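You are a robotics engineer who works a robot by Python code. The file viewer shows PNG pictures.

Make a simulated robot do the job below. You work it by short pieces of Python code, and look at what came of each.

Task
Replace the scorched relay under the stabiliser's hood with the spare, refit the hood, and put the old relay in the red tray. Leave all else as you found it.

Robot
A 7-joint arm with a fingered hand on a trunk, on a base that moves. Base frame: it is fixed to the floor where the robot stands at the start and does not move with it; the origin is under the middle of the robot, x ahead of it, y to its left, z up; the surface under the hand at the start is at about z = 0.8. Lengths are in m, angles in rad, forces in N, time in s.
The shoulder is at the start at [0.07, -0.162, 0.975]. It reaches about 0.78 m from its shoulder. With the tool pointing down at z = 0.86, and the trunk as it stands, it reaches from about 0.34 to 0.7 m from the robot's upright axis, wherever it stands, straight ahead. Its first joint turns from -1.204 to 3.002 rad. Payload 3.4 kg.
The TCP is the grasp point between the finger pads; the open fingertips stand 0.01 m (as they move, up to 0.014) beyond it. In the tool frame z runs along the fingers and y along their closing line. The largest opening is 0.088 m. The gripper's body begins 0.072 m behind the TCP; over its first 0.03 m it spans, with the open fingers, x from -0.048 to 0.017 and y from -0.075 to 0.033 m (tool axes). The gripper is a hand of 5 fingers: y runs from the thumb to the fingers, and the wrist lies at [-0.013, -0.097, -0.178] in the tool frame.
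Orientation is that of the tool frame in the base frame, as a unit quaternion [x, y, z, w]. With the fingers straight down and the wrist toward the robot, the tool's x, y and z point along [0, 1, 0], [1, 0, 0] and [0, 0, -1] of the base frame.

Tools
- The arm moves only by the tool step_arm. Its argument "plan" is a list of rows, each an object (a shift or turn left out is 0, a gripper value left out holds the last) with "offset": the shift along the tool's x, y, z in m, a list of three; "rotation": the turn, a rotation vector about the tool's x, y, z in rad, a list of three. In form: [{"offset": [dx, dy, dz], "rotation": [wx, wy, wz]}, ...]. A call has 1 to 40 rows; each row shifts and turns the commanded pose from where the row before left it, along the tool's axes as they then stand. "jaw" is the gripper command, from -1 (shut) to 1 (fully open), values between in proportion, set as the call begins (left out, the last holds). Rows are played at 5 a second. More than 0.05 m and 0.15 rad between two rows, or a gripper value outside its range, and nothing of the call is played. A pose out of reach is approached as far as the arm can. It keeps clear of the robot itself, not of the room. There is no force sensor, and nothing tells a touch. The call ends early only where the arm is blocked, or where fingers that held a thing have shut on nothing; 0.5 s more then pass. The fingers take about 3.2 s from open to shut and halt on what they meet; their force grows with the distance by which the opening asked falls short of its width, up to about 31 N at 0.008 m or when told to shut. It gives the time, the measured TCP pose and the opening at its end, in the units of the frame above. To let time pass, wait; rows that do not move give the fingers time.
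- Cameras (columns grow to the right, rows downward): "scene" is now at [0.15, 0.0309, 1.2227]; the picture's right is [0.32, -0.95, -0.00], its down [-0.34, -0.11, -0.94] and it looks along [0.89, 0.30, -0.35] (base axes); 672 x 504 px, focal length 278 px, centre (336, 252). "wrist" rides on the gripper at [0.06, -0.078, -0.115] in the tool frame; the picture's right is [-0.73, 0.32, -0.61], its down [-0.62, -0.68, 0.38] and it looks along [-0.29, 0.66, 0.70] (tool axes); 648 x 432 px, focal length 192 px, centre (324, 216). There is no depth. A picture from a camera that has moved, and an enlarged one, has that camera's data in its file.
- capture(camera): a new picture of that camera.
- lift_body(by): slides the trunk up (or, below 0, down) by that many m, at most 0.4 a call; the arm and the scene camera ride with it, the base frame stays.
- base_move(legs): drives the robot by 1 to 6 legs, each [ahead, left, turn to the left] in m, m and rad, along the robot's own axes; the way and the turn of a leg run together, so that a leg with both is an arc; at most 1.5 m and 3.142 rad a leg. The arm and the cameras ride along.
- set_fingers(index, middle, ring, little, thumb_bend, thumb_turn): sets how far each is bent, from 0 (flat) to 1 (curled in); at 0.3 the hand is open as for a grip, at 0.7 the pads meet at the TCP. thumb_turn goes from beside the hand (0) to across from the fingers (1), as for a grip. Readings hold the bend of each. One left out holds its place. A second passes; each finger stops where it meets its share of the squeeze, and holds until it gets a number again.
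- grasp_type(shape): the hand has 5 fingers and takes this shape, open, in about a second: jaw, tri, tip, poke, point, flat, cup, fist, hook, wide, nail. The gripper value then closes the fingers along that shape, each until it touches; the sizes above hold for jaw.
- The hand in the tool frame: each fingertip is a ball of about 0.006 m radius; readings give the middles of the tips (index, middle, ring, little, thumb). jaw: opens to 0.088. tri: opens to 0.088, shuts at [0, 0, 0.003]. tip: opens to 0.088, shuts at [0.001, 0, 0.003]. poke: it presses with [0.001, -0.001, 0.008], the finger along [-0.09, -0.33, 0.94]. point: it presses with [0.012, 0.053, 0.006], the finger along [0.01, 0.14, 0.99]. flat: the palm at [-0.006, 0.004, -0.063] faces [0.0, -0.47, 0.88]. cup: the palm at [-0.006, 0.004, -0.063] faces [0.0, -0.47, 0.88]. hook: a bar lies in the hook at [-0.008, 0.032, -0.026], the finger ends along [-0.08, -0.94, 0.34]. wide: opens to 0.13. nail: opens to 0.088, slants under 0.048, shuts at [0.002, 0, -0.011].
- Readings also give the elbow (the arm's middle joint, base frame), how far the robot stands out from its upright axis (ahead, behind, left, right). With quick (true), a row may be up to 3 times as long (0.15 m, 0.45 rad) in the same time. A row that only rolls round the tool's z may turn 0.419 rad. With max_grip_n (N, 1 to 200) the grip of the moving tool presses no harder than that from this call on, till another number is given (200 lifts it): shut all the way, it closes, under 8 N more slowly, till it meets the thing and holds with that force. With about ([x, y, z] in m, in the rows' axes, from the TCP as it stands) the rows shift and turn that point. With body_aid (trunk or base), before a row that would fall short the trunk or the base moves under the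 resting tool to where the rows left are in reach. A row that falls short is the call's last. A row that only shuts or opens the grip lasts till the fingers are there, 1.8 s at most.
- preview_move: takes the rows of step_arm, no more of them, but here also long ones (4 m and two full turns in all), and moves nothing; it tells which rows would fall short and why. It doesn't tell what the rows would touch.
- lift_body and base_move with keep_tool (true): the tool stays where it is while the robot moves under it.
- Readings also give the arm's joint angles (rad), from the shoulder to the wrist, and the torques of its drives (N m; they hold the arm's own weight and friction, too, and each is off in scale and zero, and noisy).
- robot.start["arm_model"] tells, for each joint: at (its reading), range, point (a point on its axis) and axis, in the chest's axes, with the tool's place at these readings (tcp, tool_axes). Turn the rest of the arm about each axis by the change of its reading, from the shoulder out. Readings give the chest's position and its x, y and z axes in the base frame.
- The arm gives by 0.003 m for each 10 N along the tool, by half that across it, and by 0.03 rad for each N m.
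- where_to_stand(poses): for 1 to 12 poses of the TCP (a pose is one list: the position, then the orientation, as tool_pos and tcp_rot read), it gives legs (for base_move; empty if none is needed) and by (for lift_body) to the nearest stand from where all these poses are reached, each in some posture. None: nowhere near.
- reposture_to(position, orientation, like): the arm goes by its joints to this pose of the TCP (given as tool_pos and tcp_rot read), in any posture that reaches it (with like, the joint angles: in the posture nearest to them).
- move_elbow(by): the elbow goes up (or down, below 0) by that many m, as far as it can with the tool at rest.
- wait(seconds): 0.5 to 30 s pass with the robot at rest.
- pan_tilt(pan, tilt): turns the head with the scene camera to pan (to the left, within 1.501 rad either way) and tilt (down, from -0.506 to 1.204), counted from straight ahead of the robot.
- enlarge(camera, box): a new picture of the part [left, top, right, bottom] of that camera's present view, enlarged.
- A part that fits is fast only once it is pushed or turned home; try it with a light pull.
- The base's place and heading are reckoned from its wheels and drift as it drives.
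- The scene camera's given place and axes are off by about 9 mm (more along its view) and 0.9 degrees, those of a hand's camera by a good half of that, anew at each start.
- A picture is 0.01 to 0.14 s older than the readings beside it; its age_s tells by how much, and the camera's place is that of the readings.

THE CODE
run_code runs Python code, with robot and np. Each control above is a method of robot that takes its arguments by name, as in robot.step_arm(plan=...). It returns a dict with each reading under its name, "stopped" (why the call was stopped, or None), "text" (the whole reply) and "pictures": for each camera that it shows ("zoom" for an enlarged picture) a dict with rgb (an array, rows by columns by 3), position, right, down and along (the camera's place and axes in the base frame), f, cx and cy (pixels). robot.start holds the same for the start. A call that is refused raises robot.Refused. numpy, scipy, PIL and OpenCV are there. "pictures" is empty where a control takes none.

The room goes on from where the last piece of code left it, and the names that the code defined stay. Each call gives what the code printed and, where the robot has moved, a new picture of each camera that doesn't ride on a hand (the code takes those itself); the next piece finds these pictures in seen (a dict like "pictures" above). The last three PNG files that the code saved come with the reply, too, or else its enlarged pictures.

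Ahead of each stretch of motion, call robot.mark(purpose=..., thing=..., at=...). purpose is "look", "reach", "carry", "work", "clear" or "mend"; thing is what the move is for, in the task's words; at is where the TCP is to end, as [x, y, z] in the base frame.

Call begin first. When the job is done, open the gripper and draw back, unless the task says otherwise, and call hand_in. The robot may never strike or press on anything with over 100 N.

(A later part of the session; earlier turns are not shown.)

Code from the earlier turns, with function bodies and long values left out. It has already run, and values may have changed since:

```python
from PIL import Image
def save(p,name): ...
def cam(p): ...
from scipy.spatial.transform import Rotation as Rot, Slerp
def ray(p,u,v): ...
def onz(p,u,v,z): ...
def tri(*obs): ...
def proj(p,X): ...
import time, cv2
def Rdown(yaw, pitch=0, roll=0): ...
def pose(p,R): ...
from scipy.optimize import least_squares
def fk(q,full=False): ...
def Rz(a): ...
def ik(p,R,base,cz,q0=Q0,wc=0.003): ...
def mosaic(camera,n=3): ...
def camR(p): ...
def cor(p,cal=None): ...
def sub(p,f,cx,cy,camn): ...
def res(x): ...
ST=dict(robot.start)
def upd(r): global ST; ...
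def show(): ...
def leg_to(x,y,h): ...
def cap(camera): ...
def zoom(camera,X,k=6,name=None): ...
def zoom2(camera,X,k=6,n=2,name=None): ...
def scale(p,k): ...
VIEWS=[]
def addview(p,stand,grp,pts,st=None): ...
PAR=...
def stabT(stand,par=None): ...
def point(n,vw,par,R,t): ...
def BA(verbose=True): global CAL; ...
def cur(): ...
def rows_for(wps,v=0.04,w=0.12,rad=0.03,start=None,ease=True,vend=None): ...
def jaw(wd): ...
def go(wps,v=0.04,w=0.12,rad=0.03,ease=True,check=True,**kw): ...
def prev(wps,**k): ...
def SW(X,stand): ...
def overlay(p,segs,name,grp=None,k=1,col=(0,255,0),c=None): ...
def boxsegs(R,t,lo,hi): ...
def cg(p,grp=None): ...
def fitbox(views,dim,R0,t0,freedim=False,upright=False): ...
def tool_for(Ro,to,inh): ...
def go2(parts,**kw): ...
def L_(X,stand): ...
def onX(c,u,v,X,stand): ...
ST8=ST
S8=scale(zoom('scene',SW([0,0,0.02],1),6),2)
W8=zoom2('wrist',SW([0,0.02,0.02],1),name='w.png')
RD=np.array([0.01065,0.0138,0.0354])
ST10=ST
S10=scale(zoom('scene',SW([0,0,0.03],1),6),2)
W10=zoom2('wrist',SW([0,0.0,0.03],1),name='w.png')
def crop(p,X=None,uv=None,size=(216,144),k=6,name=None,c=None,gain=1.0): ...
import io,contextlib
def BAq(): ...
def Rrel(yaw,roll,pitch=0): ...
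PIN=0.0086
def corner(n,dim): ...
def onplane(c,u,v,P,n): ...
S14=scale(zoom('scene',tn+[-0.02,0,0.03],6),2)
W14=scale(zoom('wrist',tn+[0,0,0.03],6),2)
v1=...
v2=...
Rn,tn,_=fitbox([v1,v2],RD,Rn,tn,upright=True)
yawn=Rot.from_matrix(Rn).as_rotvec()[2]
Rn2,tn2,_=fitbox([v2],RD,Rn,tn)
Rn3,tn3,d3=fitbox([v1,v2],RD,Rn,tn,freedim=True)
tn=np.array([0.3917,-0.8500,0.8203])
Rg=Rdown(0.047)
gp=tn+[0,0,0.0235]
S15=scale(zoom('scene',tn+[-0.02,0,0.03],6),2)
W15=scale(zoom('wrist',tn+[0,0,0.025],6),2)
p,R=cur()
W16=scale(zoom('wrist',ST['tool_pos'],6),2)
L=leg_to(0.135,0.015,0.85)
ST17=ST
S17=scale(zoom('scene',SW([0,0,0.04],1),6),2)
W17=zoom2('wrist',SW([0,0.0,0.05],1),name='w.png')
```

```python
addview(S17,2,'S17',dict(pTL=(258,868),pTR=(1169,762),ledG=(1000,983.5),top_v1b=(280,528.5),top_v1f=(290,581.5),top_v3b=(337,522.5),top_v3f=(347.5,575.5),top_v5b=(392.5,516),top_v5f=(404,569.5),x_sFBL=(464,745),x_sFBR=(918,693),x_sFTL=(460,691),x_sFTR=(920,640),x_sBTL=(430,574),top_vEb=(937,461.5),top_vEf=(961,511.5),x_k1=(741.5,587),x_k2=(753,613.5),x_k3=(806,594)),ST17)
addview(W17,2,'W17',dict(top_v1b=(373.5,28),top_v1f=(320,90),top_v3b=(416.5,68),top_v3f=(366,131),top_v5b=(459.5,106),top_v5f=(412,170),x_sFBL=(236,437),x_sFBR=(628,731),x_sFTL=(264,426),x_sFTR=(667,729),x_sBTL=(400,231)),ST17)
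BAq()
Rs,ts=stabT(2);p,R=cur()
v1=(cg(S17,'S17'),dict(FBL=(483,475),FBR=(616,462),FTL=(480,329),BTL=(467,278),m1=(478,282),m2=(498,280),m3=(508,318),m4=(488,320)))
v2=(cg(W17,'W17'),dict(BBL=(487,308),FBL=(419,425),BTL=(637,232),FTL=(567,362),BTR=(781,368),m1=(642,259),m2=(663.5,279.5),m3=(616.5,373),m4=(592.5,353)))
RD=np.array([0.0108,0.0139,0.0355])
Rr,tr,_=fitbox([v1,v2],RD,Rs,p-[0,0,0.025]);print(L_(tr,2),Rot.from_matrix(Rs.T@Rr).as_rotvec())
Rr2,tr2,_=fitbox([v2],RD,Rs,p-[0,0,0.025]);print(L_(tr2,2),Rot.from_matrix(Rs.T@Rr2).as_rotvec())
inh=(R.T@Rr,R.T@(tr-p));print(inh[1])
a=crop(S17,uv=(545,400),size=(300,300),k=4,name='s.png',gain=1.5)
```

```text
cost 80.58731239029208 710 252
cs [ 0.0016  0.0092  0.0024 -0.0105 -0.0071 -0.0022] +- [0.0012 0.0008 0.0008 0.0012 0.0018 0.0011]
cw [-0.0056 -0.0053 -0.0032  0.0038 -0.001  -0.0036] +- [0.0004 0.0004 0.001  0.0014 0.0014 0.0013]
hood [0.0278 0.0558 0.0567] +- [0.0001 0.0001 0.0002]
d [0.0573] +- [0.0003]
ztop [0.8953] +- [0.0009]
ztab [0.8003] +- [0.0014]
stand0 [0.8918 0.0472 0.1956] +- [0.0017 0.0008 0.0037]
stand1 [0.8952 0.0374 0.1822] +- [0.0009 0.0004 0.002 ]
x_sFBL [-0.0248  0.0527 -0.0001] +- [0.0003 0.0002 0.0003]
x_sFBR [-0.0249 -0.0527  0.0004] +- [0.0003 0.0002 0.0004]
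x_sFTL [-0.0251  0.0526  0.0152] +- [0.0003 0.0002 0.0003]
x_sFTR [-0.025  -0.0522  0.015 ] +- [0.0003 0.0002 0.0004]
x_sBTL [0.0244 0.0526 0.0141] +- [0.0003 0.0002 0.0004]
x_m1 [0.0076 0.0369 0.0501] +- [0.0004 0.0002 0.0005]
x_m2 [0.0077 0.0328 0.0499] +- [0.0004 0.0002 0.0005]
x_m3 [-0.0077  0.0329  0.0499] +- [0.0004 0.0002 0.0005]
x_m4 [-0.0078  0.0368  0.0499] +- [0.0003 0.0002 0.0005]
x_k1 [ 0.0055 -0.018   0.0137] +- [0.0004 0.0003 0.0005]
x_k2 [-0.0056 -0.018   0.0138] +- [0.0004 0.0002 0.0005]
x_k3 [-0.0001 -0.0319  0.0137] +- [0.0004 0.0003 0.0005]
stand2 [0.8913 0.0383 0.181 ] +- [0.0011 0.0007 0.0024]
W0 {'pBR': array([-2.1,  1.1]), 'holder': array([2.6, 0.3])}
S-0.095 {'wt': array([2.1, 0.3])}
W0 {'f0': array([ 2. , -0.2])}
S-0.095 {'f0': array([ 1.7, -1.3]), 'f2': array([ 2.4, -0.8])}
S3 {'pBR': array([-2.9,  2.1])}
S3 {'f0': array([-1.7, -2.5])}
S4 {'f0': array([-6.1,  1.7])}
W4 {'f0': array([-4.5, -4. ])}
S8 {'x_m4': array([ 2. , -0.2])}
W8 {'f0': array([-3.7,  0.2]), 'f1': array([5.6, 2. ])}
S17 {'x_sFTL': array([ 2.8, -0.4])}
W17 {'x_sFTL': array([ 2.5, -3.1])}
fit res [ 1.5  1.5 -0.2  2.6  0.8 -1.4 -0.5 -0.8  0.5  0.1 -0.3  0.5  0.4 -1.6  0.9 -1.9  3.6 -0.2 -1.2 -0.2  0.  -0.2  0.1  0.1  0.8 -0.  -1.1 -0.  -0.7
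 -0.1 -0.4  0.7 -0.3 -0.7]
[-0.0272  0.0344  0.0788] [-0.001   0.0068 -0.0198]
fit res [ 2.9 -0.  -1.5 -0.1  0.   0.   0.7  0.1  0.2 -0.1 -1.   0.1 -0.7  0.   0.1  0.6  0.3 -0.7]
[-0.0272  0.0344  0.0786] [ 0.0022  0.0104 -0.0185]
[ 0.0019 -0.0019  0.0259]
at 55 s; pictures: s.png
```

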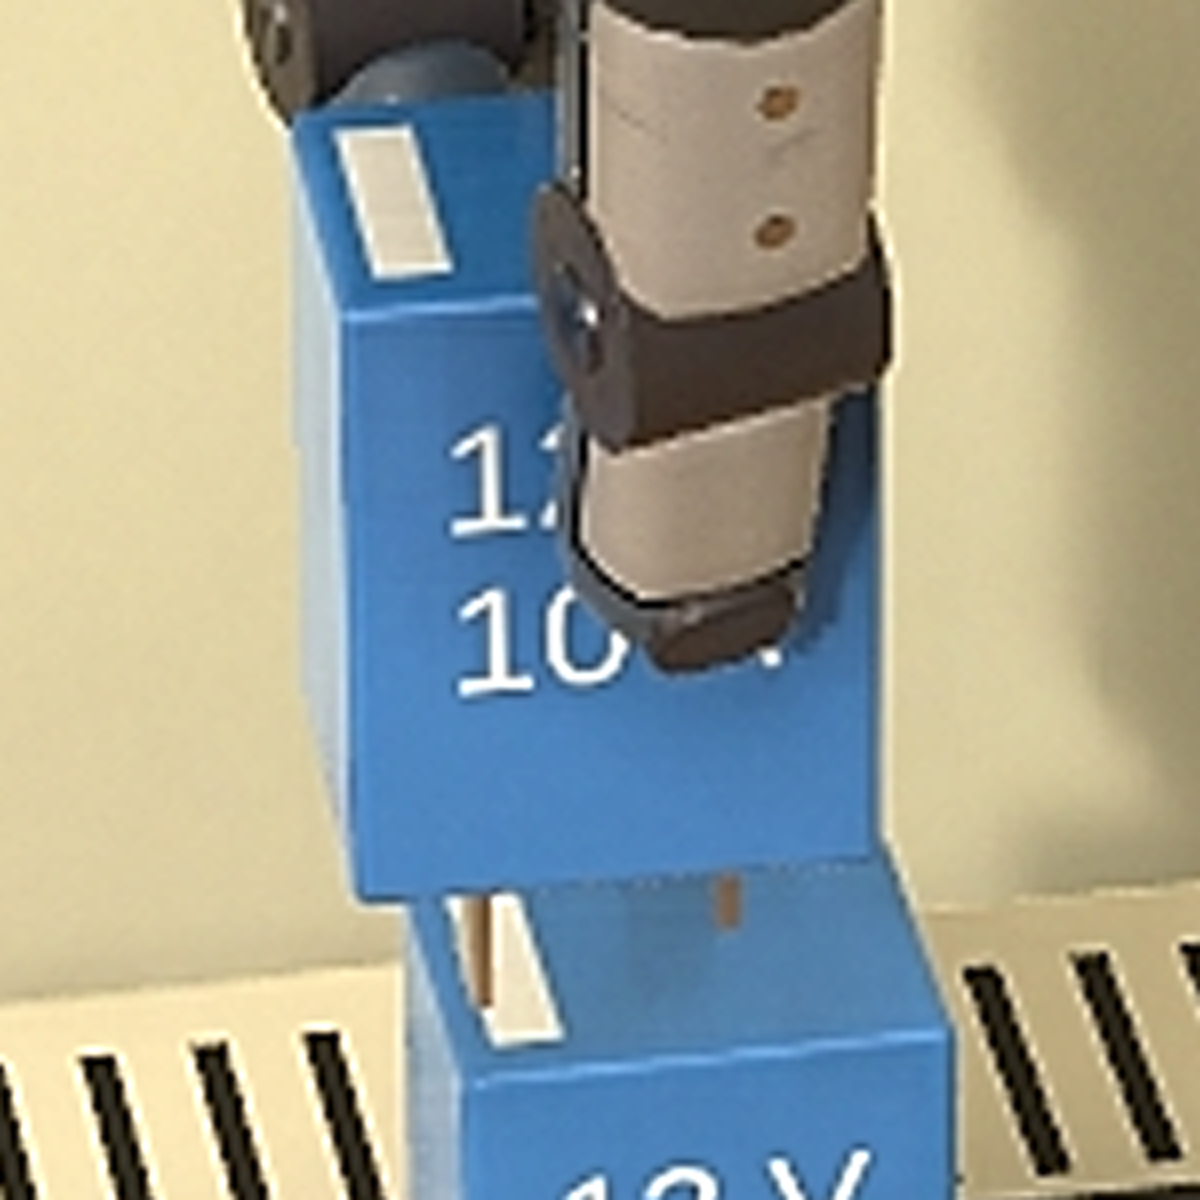

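```python
SEAT=np.array([0,-0.02495,0.0142])
pd,Rd=tool_for(Rs,SW(SEAT+[0,0,PIN+0.006],2),inh)
robot.mark(purpose="carry", thing="spare relay", at=pd.tolist())
go2([([(pd+[0,0,0.045],Rd),(pd+[0,0,0.006],Rd)],dict(v=0.02,rad=0.02)),([(pd,Rd)],dict(v=0.0031,ease=False))]);show()
ST18=ST
S18=scale(zoom('scene',SW([0,0,0.02],2),6),2);save(S18,'s.png');W18=zoom2('wrist',SW([0,0.01,0.02],2),name='w.png')
```

```text
10 rows; err [0.0006 0.0006 0.0009] [-0.0004  0.0025  0.003 ]
time 57.7
tool_pos [0.8985, 0.0129, 0.9509]
tcp_rot [0.61, 0.792, 0.001, 0.001]
width 0.0155
bend [0.65, 0.65, 1.0, 1.0, 0.6, 1.0]
fingertips [[0.0083, 0.0126, 0.0033], [-0.007, 0.0116, 0.0027], [-0.0217, -0.0042, -0.0558], [-0.0311, -0.0048, -0.0585], [0.0002, -0.0161, 0.0025]]
joint angles [1.44, 1.389, -1.408, 1.145, 1.267, -0.991, 0.447]
joint torques [7.74, 2.21, 4.85, 1.23, -0.1, 0.44, 0.06]
robot x, y, heading [0.1219, 0.024, 0.874]
chest position [0.128, 0.0222, 1.1319]
stands out [0.525, 0.261, 0.261, 0.655]
at 58 s; pictures: scene, s.png, w.png
```

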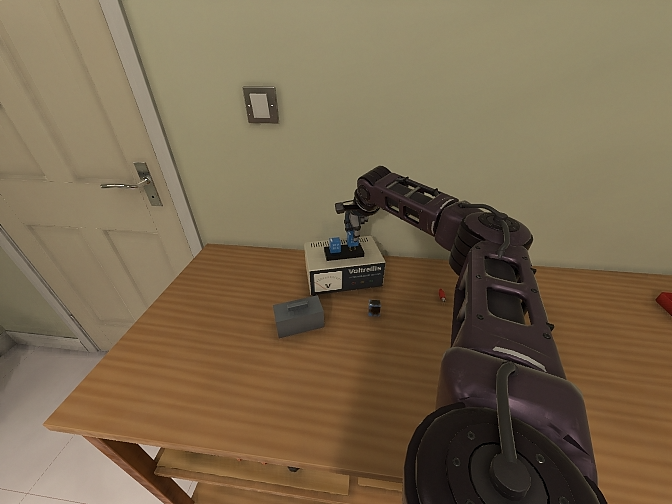

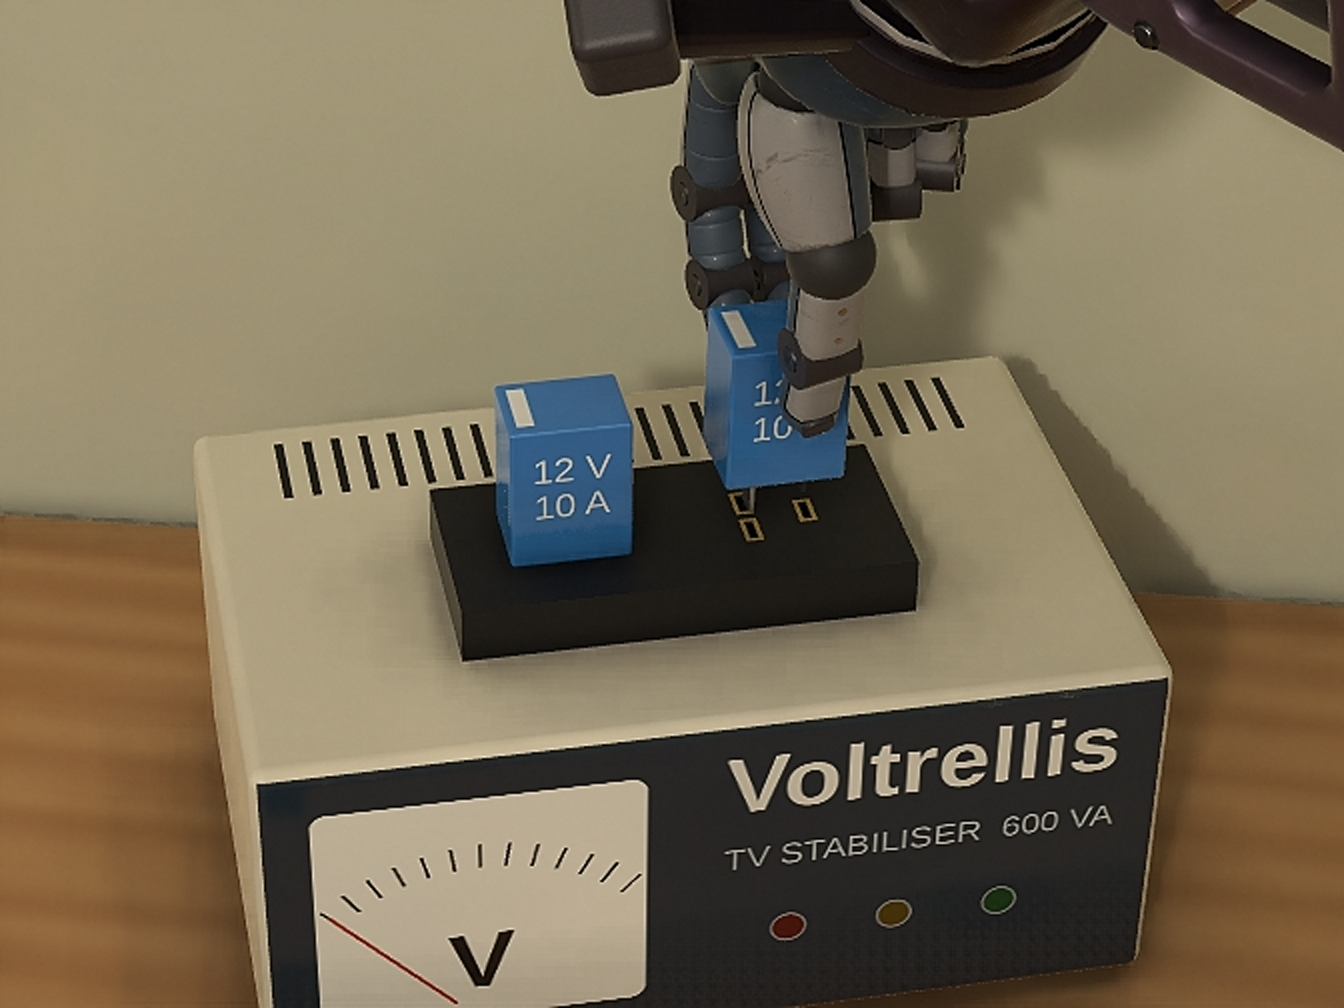

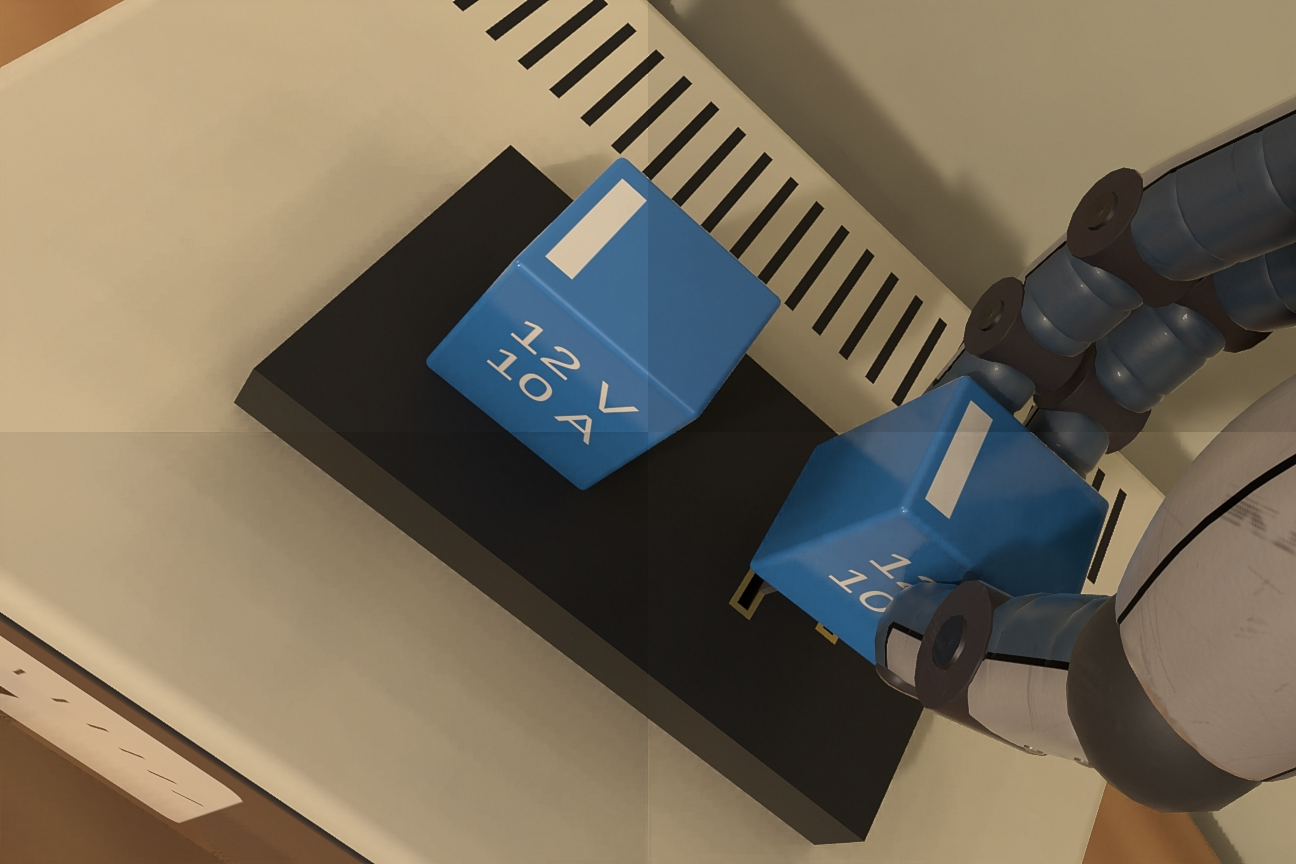

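```python
addview(S18,2,'S18',dict(pTL=(256.5,784.5),pTR=(1167.5,678),ledR=(788,926),ledY=(894,913),ledG=(998.5,899.5),top_v1b=(278.5,444.5),top_v1f=(288.5,497.5),top_v3b=(335.5,438.5),top_v3f=(346,491.5),top_v5b=(391,432),top_v5f=(402.5,485.5),x_sFBL=(462.5,661),x_sFBR=(916.5,609),x_sFTR=(918.5,556),x_sBTL=(428.5,490),top_vEb=(935.5,377.5),top_vEf=(959.5,427.5),x_k2=(751.5,529.5),x_k3=(805,510.5),x_m1=(505.5,391),x_m2=(524.5,389),x_m3=(535,424.5),x_m4=(516,427)),ST18)
addview(W18,2,'W18',dict(top_v1f=(458,7),top_v3f=(522.5,66),top_v5f=(585,122),top_v5b=(660,53),x_sFBL=(233.5,402),x_sFBR=(815,845),x_sFTR=(864.5,840.5),x_sBTL=(511,145),top_vEb=(1123.5,490.5),top_vEf=(1092,581),x_m1=(623.5,178.5),x_m2=(647,200),x_m3=(571,279.5),x_m4=(545.5,259)),ST18)
BAq()
Rs,ts=stabT(2);p,R=cur()
v1=(cg(S18,'S18'),dict(FBL=(723,490),FBR=(845,477),FTL=(728,360),BTL=(708,307),m1=(720,311.5),m2=(739,309.5),m3=(756.5,346),m4=(737.5,348.5)))
v2=(cg(W18,'W18'),dict(BBL=(818,446),FBL=(749,567),BTL=(968,372),FTL=(899,510),BTR=(1111,506),m1=(971.5,400),m2=(993.5,419.5),m3=(949,519),m4=(925,499)))
Rr,tr,_=fitbox([v1,v2],RD,Rs,p-[0,0,0.025]);print(L_(tr,2),Rot.from_matrix(Rs.T@Rr).as_rotvec())
Rr2,tr2,_=fitbox([v2],RD,Rs,p-[0,0,0.025]);print(L_(tr2,2),Rot.from_matrix(Rs.T@Rr2).as_rotvec())
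print('inh change',R.T@(tr-p)-inh[1],Rot.from_matrix(R.T@Rr@inh[0].T).as_rotvec())
a=crop(S18,uv=(780,490),size=(160,120),k=8,name='s.png',gain=2);b=crop(W18,uv=(790,590),size=(180,130),k=7,name='w.png',gain=2)
```

```text
cost 306.71487806864315 796 264
cs [ 0.0014  0.0089  0.0024 -0.0109 -0.0068 -0.0025] +- [0.0012 0.0008 0.0008 0.0012 0.0017 0.0011]
cw [-0.0056 -0.0052 -0.0031  0.0043 -0.0011 -0.0034] +- [0.0004 0.0004 0.001  0.0014 0.0014 0.0013]
hood [0.0278 0.0558 0.0568] +- [0.0001 0.0001 0.0002]
d [0.0573] +- [0.0003]
ztop [0.8949] +- [0.0008]
ztab [0.8002] +- [0.0014]
stand0 [0.8923 0.0473 0.1956] +- [0.0017 0.0008 0.0037]
stand1 [0.8955 0.0373 0.1823] +- [0.0009 0.0004 0.002 ]
x_sFBL [-0.025   0.0528  0.0001] +- [0.0003 0.0002 0.0003]
x_sFBR [-0.025  -0.0527  0.0006] +- [0.0003 0.0002 0.0003]
x_sFTL [-0.0252  0.0527  0.0154] +- [0.0003 0.0002 0.0003]
x_sFTR [-0.0252 -0.0521  0.0153] +- [0.0003 0.0002 0.0004]
x_sBTL [0.0243 0.0528 0.0143] +- [0.0003 0.0002 0.0004]
x_m1 [0.0076 0.037  0.0502] +- [0.0004 0.0002 0.0005]
x_m2 [0.0076 0.0329 0.0501] +- [0.0004 0.0002 0.0005]
x_m3 [-0.008   0.0331  0.0503] +- [0.0003 0.0002 0.0004]
x_m4 [-0.008   0.0369  0.0501] +- [0.0003 0.0002 0.0004]
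x_k1 [ 0.0053 -0.0179  0.0139] +- [0.0004 0.0003 0.0005]
x_k2 [-0.0058 -0.0179  0.014 ] +- [0.0004 0.0002 0.0004]
x_k3 [-0.0003 -0.0319  0.0139] +- [0.0004 0.0002 0.0004]
stand2 [0.8916 0.0381 0.1805] +- [0.001  0.0005 0.0023]
W0 {'pBR': array([-2.1,  1.2]), 'holder': array([2.9, 0.4])}
S-0.095 {'wt': array([2.1, 0.4])}
W0 {'f0': array([ 2. , -0.5])}
S-0.095 {'f0': array([ 1.8, -1.2]), 'f2': array([ 2.5, -0.7])}
S3 {'pBR': array([-3. ,  2.2])}
S3 {'f0': array([-1.7, -2.4])}
S4 {'f0': array([-6.2,  1.5])}
W4 {'f0': array([-4.6, -3.9])}
S8 {'x_m4': array([2., 0.])}
W8 {'f0': array([-3.7,  0.3]), 'f1': array([5.6, 2.2])}
S17 {'x_sFTL': array([ 2.7, -0.5])}
W17 {'x_sFTL': array([ 2.4, -3.4])}
S18 {'x_m2': array([-2.1, -0.7])}
W18 {'top_v1f': array([-27.2, -26.8]), 'top_v3f': array([-27.2, -26.1]), 'top_v5f': array([-26.7, -25.1]), 'top_v5b': array([-23.9, -21.8]), 'x_sFBL': array([ 5.9, -0.2]), 'x_sBTL': array([2.7, 2.3]), 'top_vEb': array([0.6, 3.6]), 'x_m2': array([0.4, 2.4])}
fit res [ 3.7 -0.3 -0.2 -0.6  5.3 -3.8  1.  -0.6  1.5 -0.2 -0.2  0.1 -0.  -1.1  1.5 -1.7  0.4 -0.3 -0.5 -0.9 -1.8  2.1  0.5 -0.9 -0.  -0.5 -0.9  1.6 -1.
  1.9 -0.8 -0.3 -0.8 -0.8]
[ 0.0001 -0.024   0.0295] [ 0.0175 -0.0063  0.0368]
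fit res [ 0.3 -0.5 -1.   0.  -1.1  1.   0.8 -0.6  2.2 -0.8 -0.1  0.8  0.1  1.2 -0.  -0.  -0.3 -0.6]
[-0.0005 -0.0237  0.0305] [ 0.0155 -0.007   0.0383]
inh change [ 0.0003 -0.0001  0.0006] [-0.0102  0.0169 -0.0332]
at 58 s; pictures: s.png, w.png
```

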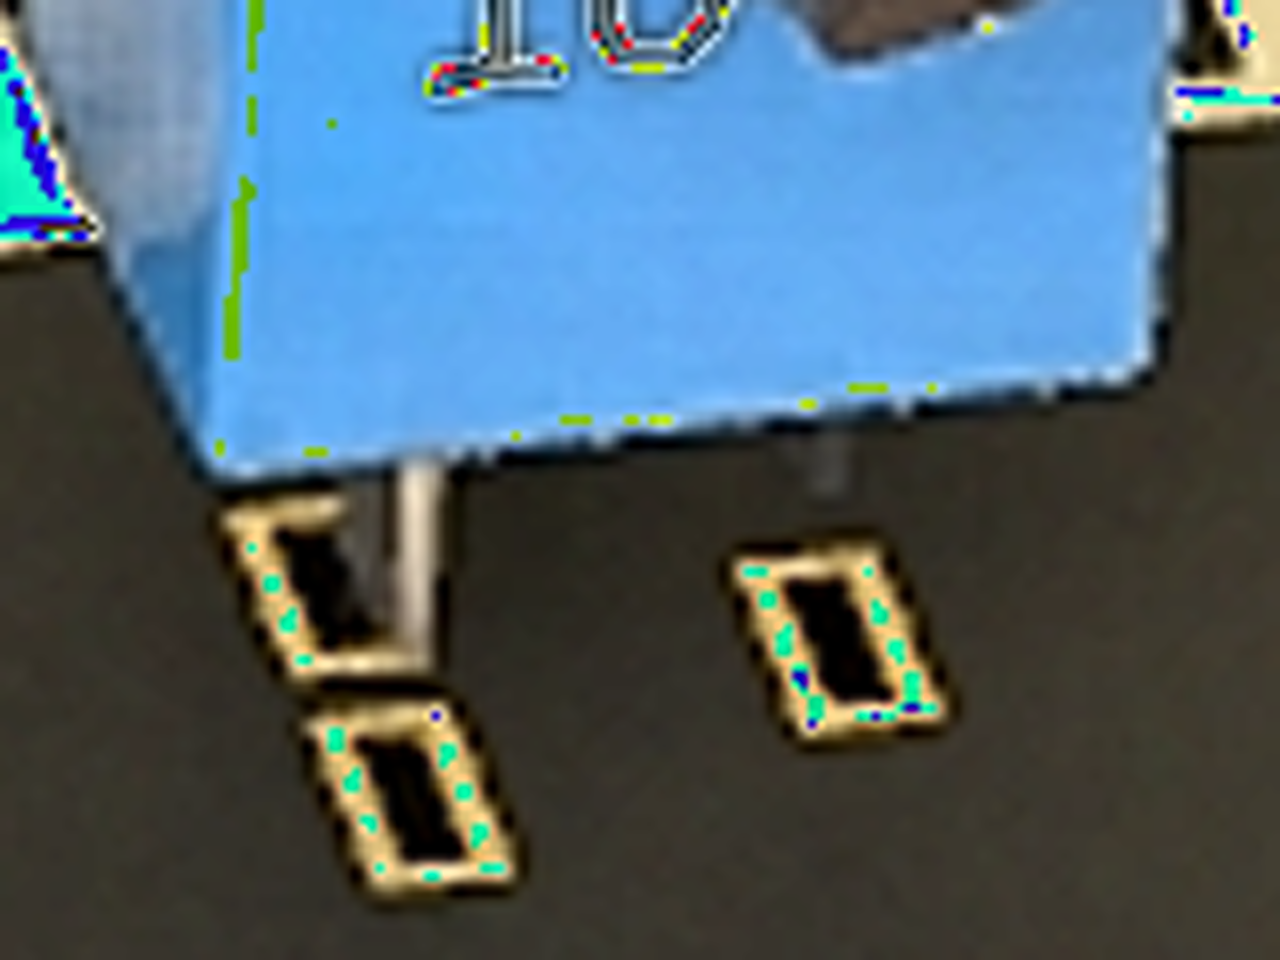

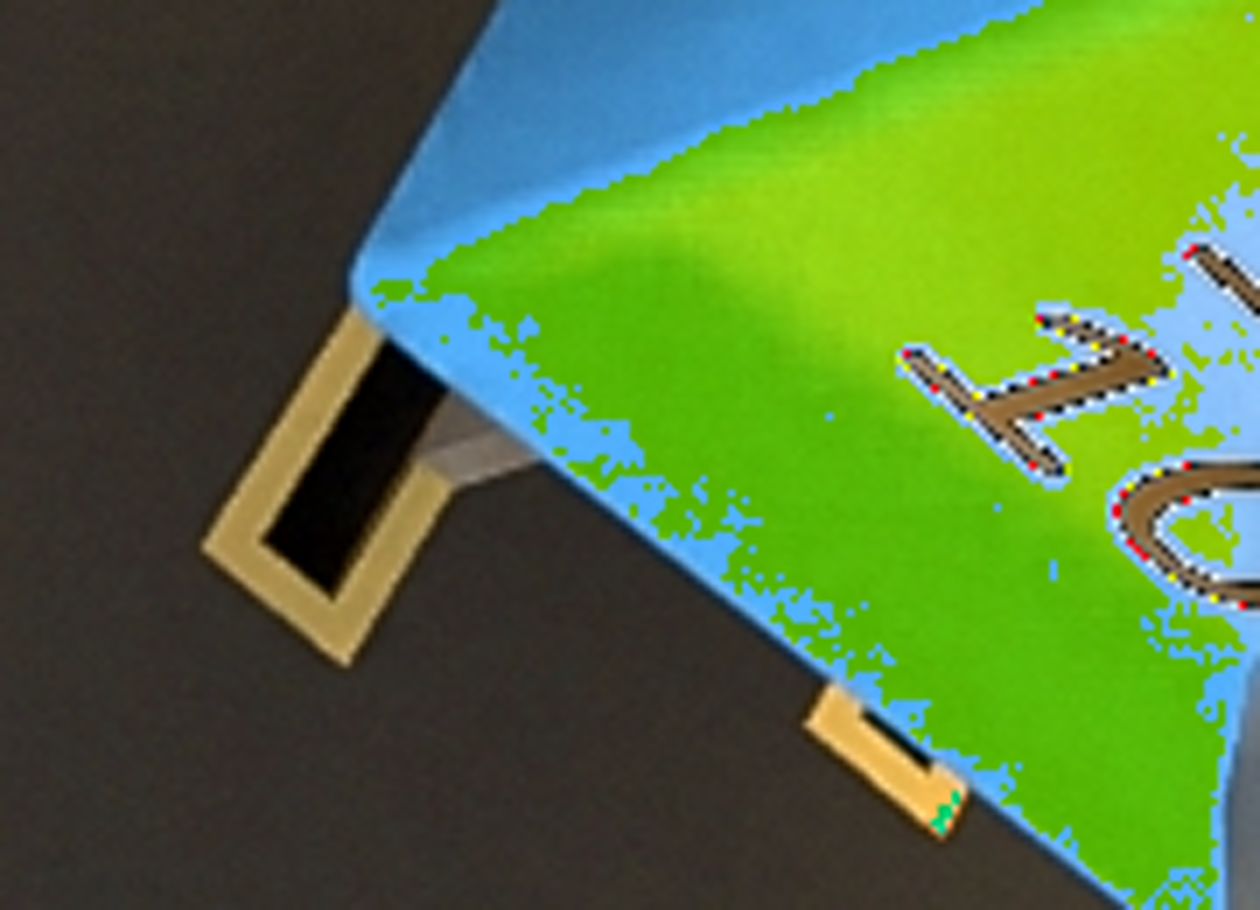

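```python
d=VIEWS[-1]['pts']
for k in ['top_v1f','top_v3f','top_v5f','top_v5b']: d.pop(k)
d.update(top_v3f=(490.5,37),top_v5f=(554,94),top_v5b=(632,26.5))
with contextlib.redirect_stdout(io.StringIO()): BA(False)
print({k:PAR[k] for k in PAR if k.startswith('top_')},PAR['stand2'])
from scipy.ndimage import map_coordinates,gaussian_filter
import itertools
def crop(p,X=None,uv=None,size=(216,144),k=6,name=None,c=None,gain=1.0):
    u,v=uv if uv is not None else proj(c or cor(p),X)
    H,W=p['rgb'].shape[:2];l=int(np.clip(u-size[0]/2,0,W-size[0]));t=int(np.clip(v-size[1]/2,0,H-size[1]))
    q=dict(p,rgb=np.clip(p['rgb'][t:t+size[1],l:l+size[0]]*float(gain),0,255).astype(np.uint8),cx=p['cx']-l,cy=p['cy']-t);q=scale(q,k)
    if name: save(q,name)
    return q
pitch=(PAR['top_v1f'][1]-PAR['top_v5f'][1])/4;NV=int(round((PAR['top_v1f'][1]-PAR['top_vEf'][1])/pitch))+1;print(NV,(PAR['top_v1f'][1]-PAR['top_vEf'][1])/pitch)
G=dict(vf=PAR['top_v1f'][0],vb=PAR['top_v1b'][0],v1=PAR['top_v1f'][1],vE=PAR['top_vEf'][1],vw=0.0011,vz=0.0001,sa=0.0248,sb=0.0526,sh=0.0143,ra=0.0108,rb=0.0139,rh=0.0355,rr=0.001,ry=0.025,rz=0.0143,ma=0.0077,m1=0.0118,m2=0.0078,kx=0.0056,ky=0.007,ka=0.0046,kb=0.002,kz=0.0143)
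def rect(x0,x1,y0,y1,z): 
    V=np.array([[x0,y0,z],[x1,y0,z],[x1,y1,z],[x0,y1,z]]);return [(V[i],V[(i+1)%4]) for i in range(4)]
def boxV(a,b,h,r=0): return np.array(list(itertools.product((-a+r,a-r),(-b+r,b-r),(r,h-r))))
BE=[(i,j) for i in range(8) for j in range(i+1,8) if bin(i^j).count('1')==1]
def sil(V,o):
    lo,hi=V[0],V[7];out=[]
    for n,(i,j) in enumerate(BE):
        vis=[(o[k]>hi[k]) if (i>>(2-k))&1 else (o[k]<lo[k]) for k in range(3) if not ((i^j)>>(2-k))&1]
        if vis[0]!=vis[1]: out.append(n)
    return out
def box_edges(a,b,h,r,o,idx):
    V=boxV(a,b,h,r);E=[];c=V.mean(0)
    for n in idx:
        A,B=V[BE[n][0]],V[BE[n][1]]
        if r:
            m=np.cross(A-o,B-o);m/=np.linalg.norm(m);m*=np.sign(m@(A-c));A=A+r*m;B=B+r*m
        E.append((A,B))
    return E
def relay_edges(g,o,idx): return box_edges(g['ra'],g['rb'],g['rh'],g['rr'],o,idx)+rect(-g['ma'],g['ma'],g['m2'],g['m1'],g['rh']+0.0001)
def pj(C,X):
    d=(X-C['o'])@C['R'];return C['c']+C['f']*d[...,:2]/d[...,2:]
def mkC(p,stand,grp=None):
    c=cg(p,grp);R,t=stabT(stand)
    return dict(o=R.T@(c['position']-t),R=R.T@camR(c),f=p['f'],c=np.array([p['cx'],p['cy']]),im=gaussian_filter(p['rgb'].astype(float),(0.8,0.8,0)),rgb=p['rgb'],cam=p['cam'])
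def edges(g,C,obj,idx=None):
    o=C['o'];t1=np.array([0,g['ry'],g['rz']])
    if idx is None:
        idx=[sil(boxV(g['sa'],g['sb'],g['sh']),o),sil(boxV(g['ra'],g['rb'],g['rh'],g['rr']),o-t1),sil(boxV(g['ra'],g['rb'],g['rh'],g['rr']),obj[0].T@(o-obj[1]))]
    E=[];lab=[]
    for y in np.linspace(g['v1'],g['vE'],NV): E+=rect(g['vf'],g['vb'],y-g['vw'],y+g['vw'],g['vz'])
    lab+=[0]*len(E)
    E+=box_edges(g['sa'],g['sb'],g['sh'],0,o,idx[0])
    for x,y in [(g['kx'],g['ky']),(-g['kx'],g['ky']),(0,-g['ky'])]: E+=rect(x-g['ka'],x+g['ka'],y-g['ry']-g['kb'],y-g['ry']+g['kb'],g['kz'])
    lab+=[1]*(len(E)-len(lab))
    E+=[(a+t1,b+t1) for a,b in relay_edges(g,o-t1,idx[1])];lab+=[2]*(len(E)-len(lab))
    R,t=obj;E+=[(R@a+t,R@b+t) for a,b in relay_edges(g,R.T@(o-t),idx[2])];lab+=[3]*(len(E)-len(lab))
    return np.array(E),np.array(lab),idx
def hull(C,V): return cv2.convexHull(pj(C,V).astype(np.float32))
def findedges(C,E,lab,H,rng,thr=2.0):
    out=[];s=np.arange(-rng,rng+0.01,0.5);Hh,Ww=C['im'].shape[:2]
    for n,(e,l) in enumerate(zip(E,lab)):
        a,b=pj(C,e);L=np.linalg.norm(b-a)
        if L<6: continue
        tn_=(b-a)/L;nn=np.array([-tn_[1],tn_[0]])
        for u in ([L/2] if L<14 else np.linspace(5,L-5,max(2,int(L/(16 if l==0 else 6))))):
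            P=a+tn_*u
            if not(8<P[0]<Ww-8 and 8<P[1]<Hh-8): continue
            if any(cv2.pointPolygonTest(h,(float(P[0]),float(P[1])),True)>-5 for k,h in H if k>l): continue
            Q=P[None,None]+s[:,None,None]*nn+np.array([-1.5,0,1.5])[None,:,None]*tn_-0.5
            I=np.stack([map_coordinates(C['im'][...,k],[Q[...,1],Q[...,0]],order=1).mean(1) for k in range(3)],1)
            gr=np.linalg.norm(I[2:]-I[:-2],axis=1);i=gr.argmax()
            if gr[i]<thr or i==0 or i==len(gr)-1: continue
            w=np.clip(gr-0.6*gr[i],0,None)*(abs(np.arange(len(gr))-i)<=4)
            out.append((n,*(P+nn*(w@s[1:-1])/w.sum())))
    return np.array(out)
def measure(g,C,obj,rng):
    E,lab,idx=edges(g,C,obj)
    H=[(1,hull(C,boxV(g['sa'],g['sb'],g['sh']))),(2,hull(C,boxV(g['ra'],g['rb'],g['rh'])+[0,g['ry'],g['rz']])),(3,hull(C,boxV(g['ra'],g['rb'],g['rh'])@obj[0].T+obj[1]))]+C.get('occ',[])
    return findedges(C,E,lab,H,rng),idx
def eres(C,E,m):
    P=pj(C,E[m[:,0].astype(int)]);t=P[:,1]-P[:,0];t/=np.linalg.norm(t,axis=1)[:,None];d=m[:,1:]-P[:,0]
    return t[:,0]*d[:,1]-t[:,1]*d[:,0]
def handocc(C,st,stand):
    Rs,ts=stabT(stand);R=Rs.T@Rot.from_quat(st['tcp_rot']).as_matrix();p=Rs.T@(np.array(st['tool_pos'])-ts);F=np.array(st['fingertips'])
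    sph=np.array([v for v in itertools.product((-1,0,1),repeat=3) if any(v)],float);sph/=np.linalg.norm(sph,axis=1)[:,None]
    def cap_(*prs): return hull(C,np.concatenate([np.array(a)+sph*r for a,r in prs])@R.T+p)
    C['occ']=[(9,cap_((F[4],0.0075),(F[4]+[0,-0.006,-0.017],0.009),(F[4]+[0,-0.014,-0.04],0.008))),(9,cap_((F[4]+[0,-0.014,-0.045],0.011),([0.003,-0.025,-0.08],0.014))),(3,cap_((F[0],0.008),(F[1],0.008),([0.01,0.03,-0.04],0.01),([-0.01,0.03,-0.04],0.01),([0.01,0.025,-0.075],0.01)))]
def efit(sets,free=(),rngs=(6,4,3,3)):
    # sets: list of dict(C=[cams],obj=(R,t))
    global G
    for S in sets:
        for C in S['C']: C.setdefault('o0',C['o'].copy());C.setdefault('R0',C['R'].copy())
    for rng in rngs:
        ms=[[measure(G,C,S['obj'],rng) for C in S['C']] for S in sets]
        def un(x):
            g=dict(G);i=0;out=[]
            for k in free: g[k]=G[k]+x[i];i+=1
            for S in sets:
                obj=(Rot.from_rotvec(x[i+3:i+6]).as_matrix()@S['obj'][0],S['obj'][1]+x[i:i+3]);i+=6;Cs=[]
                for C in S['C']: Cs.append(dict(C,o=C['o']+x[i:i+3],R=Rot.from_rotvec(x[i+3:i+6]).as_matrix()@C['R']));i+=6
                out.append((obj,Cs))
            return g,out
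        def f(x):
            g,out=un(x);r=[x[:len(free)]/0.002]
            for (obj,Cs),mm in zip(out,ms):
                for C,(m,idx) in zip(Cs,mm):
                    r.append(eres(C,edges(g,C,obj,idx)[0],m)/(0.4 if C['cam']=='wrist' else 0.8))
                    r+=[(C['o']-C['o0'])/0.002,Rot.from_matrix(C['R']@C['R0'].T).as_rotvec()/0.004]
            return np.concatenate(r)
        n=len(free)+sum(6+6*len(S['C']) for S in sets)
        s=least_squares(f,np.zeros(n),x_scale=0.001,loss='soft_l1' if rng>3 else 'cauchy',max_nfev=15,ftol=1e-5)
        G,out=un(s.x)
        for S,(obj,Cs),mm in zip(sets,out,ms): S['obj']=obj;S['C']=Cs;S['m']=mm
    print('median res',np.median(abs(s.fun)),len(s.fun))
    for S in sets: print('relay mm',(S['obj'][1]-[0,-G['ry'],G['rz']])*1000,'rot',Rot.from_matrix(S['obj'][0]).as_rotvec())
def mkset(Sp,Wp,st,stand,obj,gs=None,gw=None):
    Cs=[mkC(Sp,stand,gs),mkC(Wp,stand,gw)]
    for C in Cs: handocc(C,st,stand)
    return dict(C=Cs,obj=obj,st=st)
def draw(S,i,name):
    C=S['C'][i];im=C['rgb'].copy();m,idx=S['m'][i];r=eres(C,edges(G,C,S['obj'],idx)[0],m)
    for (n,u,v),e in zip(m,r): cv2.circle(im,(int(u),int(v)),1,(0,255,0) if abs(e)<1 else (255,0,0),-1)
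    for k,h in C['occ']: cv2.polylines(im,[h.astype(np.int32)],True,(255,255,0))
    Image.fromarray(im).save(name)
rv=lambda *a: Rot.from_rotvec(a).as_matrix()
E8=mkset(S8,W8,ST8,1,(np.eye(3),SEAT.copy()),'S8','W8');E10=mkset(S10,W10,ST10,1,(rv(-0.0286,0.0041,-0.0605),np.array([-0.0023,-0.0275,0.0548])),'S10','W10')
E17=mkset(S17,W17,ST17,2,(rv(-0.001,0.0068,-0.0198),np.array([-0.0272,0.0344,0.0788])),'S17','W17');E18=mkset(S18,W18,ST18,2,(rv(0.0175,-0.0063,0.0368),np.array([0.0001,-0.024,0.0295])),'S18','W18')
t=time.time();efit([E8,E10,E17,E18],free=[k for k in G if k not in('sb',)],rngs=(5,3,3));print(time.time()-t)
print({k:round(v*1000,2) for k,v in G.items()})
draw(E18,0,'s.png');draw(E18,1,'w.png')
```

```text
{'top_v1b': array([0.0715, 0.0838]), 'top_v1f': array([0.0478, 0.0838]), 'top_v3b': array([0.0714, 0.0697]), 'top_v3f': array([0.0476, 0.0698]), 'top_v5b': array([0.0714, 0.0558]), 'top_v5f': array([0.0477, 0.0559]), 'top_vEb': array([ 0.0716, -0.0839]), 'top_vEf': array([ 0.0479, -0.0838])} [0.8913 0.0381 0.1824]
25 24.01403492787057
median res 0.15058513947684204 5054
relay mm [-0.0143  0.0281 -0.0129] rot [ 0.0004  0.     -0.001 ]
relay mm [-2.6162 -2.4663 40.6939] rot [-0.0277  0.0134 -0.0587]
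relay mm [-27.572   59.3959  64.899 ] rot [-0.0007  0.0038 -0.0271]
relay mm [-0.0589  1.2346 15.2016] rot [ 0.0198 -0.0056  0.0422]
12.388059854507446
{'vf': np.float64(47.82), 'vb': np.float64(71.72), 'v1': np.float64(83.68), 'vE': np.float64(-83.69), 'vw': np.float64(1.08), 'vz': np.float64(0.04), 'sa': np.float64(24.72), 'sb': 52.6, 'sh': np.float64(13.92), 'ra': np.float64(11.02), 'rb': np.float64(14.0), 'rh': np.float64(35.84), 'rr': np.float64(1.15), 'ry': np.float64(24.92), 'rz': np.float64(14.1), 'ma': np.float64(7.74), 'm1': np.float64(11.79), 'm2': np.float64(7.79), 'kx': np.float64(5.48), 'ky': np.float64(6.98), 'ka': np.float64(4.38), 'kb': np.float64(2.07), 'kz': np.float64(14.02)}
at 58 s; pictures: s.png, w.png
```

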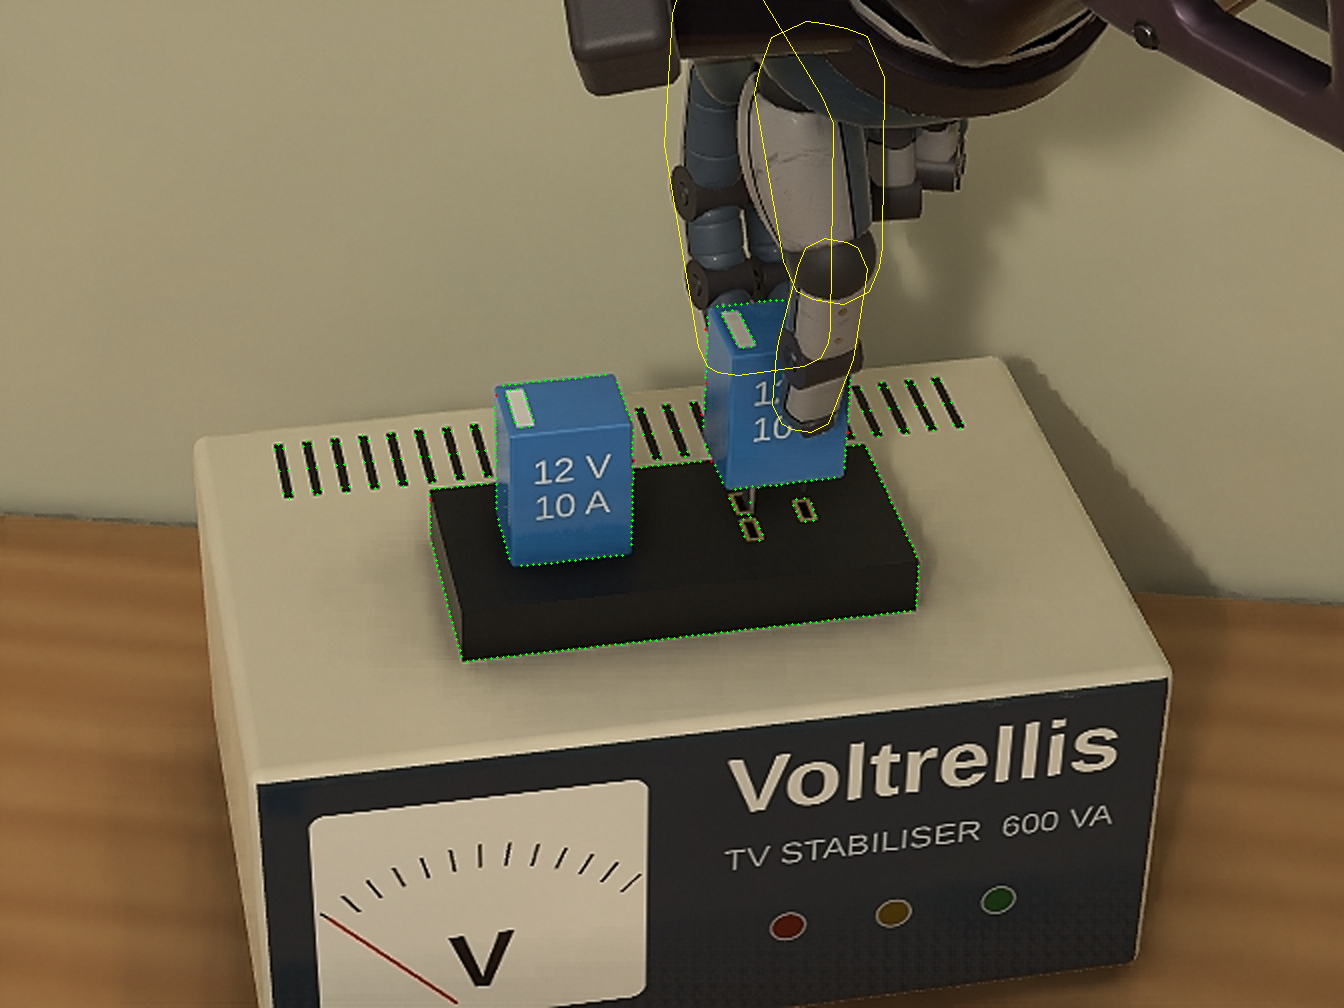

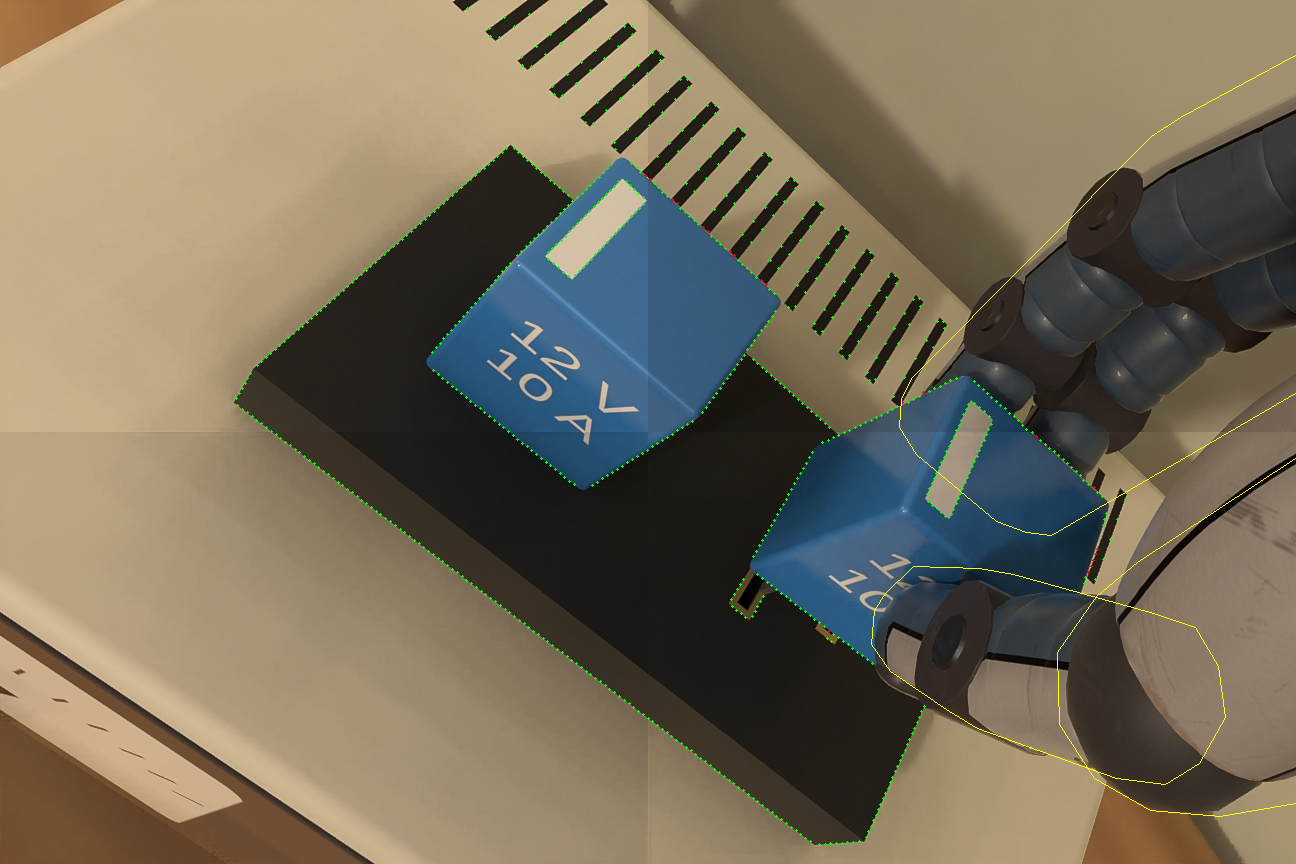

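```python
def seat(): return np.array([0,-G['ry'],G['rz']])
def tips(S):
    R,t=S['obj'];P=np.array([[-0.0085,0.007,-0.0086],[0.0085,0.007,-0.0086],[0,-0.007,-0.0086]])
    return ((P@R.T+t-seat())-P*[1,1,0])*1000
def servo(S,off,n=3,stand=2,rot=1.0,**kw):
    Rs,ts=stabT(stand);p,R=cur();Ro,to=S['obj']
    dR=Rs@Rot.from_rotvec(-rot*Rot.from_matrix(Ro).as_rotvec()).as_matrix()@Rs.T
    a=Rs@to+ts;b=Rs@(seat()+np.array(off)/1000)+ts
    p2=b+dR@(p-a);R2=dR@R
    rows=rows_for([(p2,R2)],v=np.linalg.norm(p2-p)/n*1.0001,w=1,ease=False)
    print('tool shift mm',Rs.T@(p2-p)*1000)
    return upd(robot.step_arm(plan=rows,**kw))
def look(Sprev,stand=2,held=True,obj=None):
    Sp=scale(zoom('scene',SW([0,0,0.02],stand),6),2);Wp=zoom2('wrist',SW([0,0.01,0.02],stand))
    S=mkset(Sp,Wp,ST,stand,None);S['Sp']=Sp;S['Wp']=Wp
    Cp=Sprev['C'][1];C=S['C'][1]
    for k in ('o','R'): S['C'][0][k]=Sprev['C'][0][k].copy()
    # coarse shift of the wrist camera from the fixed relay's stripe
    uv=pj(C,np.array([0,G['ry']+0.0098,G['rz']+G['rh']]));im=C['rgb'].astype(int)
    blue=((im[...,2]-im[...,0])>25).astype(np.uint8);n,lb,stt,ce=cv2.connectedComponentsWithStats(1-blue)
    cand=[c for c,s_ in zip(ce,stt) if 500<s_[4]<6000 and np.linalg.norm(c-uv)<40]
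    if cand:
        d=(cand[0]+0.5-uv);z=((np.array([0,G['ry']+0.0098,0.05])-C['o'])@C['R'])[2];C['o']=C['o']-C['R'][:,:2]@d*z/C['f']
    Q=C['R']@Cp['R'].T
    S['obj']=obj or ((Q@Sprev['obj'][0],Q@(Sprev['obj'][1]-Cp['o'])+C['o']) if held else Sprev['obj'])
    efit([S],rngs=(9,6,4,3,3));print('blade tips mm\n',tips(S).round(2))
    C=S['C'][1];Q=C['R']@Cp['R'].T
    print('in-hand shift mm',(S['obj'][1]-(Q@(Sprev['obj'][1]-Cp['o'])+C['o']))*1000,Rot.from_matrix(S['obj'][0]@(Q@Sprev['obj'][0]).T).as_rotvec())
    draw(S,0,'s.png');draw(S,1,'w.png');return S
print(tips(E18))
robot.mark(purpose="work", thing="spare relay", at=SW([0.002,-0.027,0.04],2).tolist())
servo(E18,[0,0,10.8]);show()
E19=look(E18)
```

```text
[[-0.3024  1.0398  6.6898]
 [-0.3178  1.7568  6.7926]
 [ 0.282   1.4135  6.4656]]
tool shift mm [ 0.1123 -0.8228 -4.3718]
time 58.5
tool_pos [0.8974, 0.0108, 0.9452]
tcp_rot [0.628, 0.778, -0.007, 0.005]
width 0.0159
bend [0.65, 0.66, 1.0, 1.0, 0.6, 1.0]
fingertips [[0.0083, 0.0126, 0.0033], [-0.0044, 0.0106, 0.0033], [-0.0217, -0.0042, -0.0558], [-0.0311, -0.0048, -0.0585], [0.0028, -0.0176, 0.0033]]
joint angles [1.435, 1.382, -1.415, 1.155, 1.22, -1.011, 0.517]
joint torques [8.12, 1.75, 4.54, 1.53, -0.23, 0.28, 0.05]
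robot x, y, heading [0.1219, 0.024, 0.874]
chest position [0.128, 0.0222, 1.1319]
stands out [0.524, 0.261, 0.261, 0.654]
median res 0.15427987926781989 1294
relay mm [-0.5402  0.1869 10.6158] rot [-0.018  -0.0236 -0.0317]
blade tips mm
 [[-0.11  0.29  1.69]
 [-0.12 -0.24  2.1 ]
 [-0.56  0.03  2.14]]
in-hand shift mm [0.3088 0.6822 0.0839] [-0.0207 -0.0243 -0.0324]
at 59 s; pictures: scene, s.png, w.png
```

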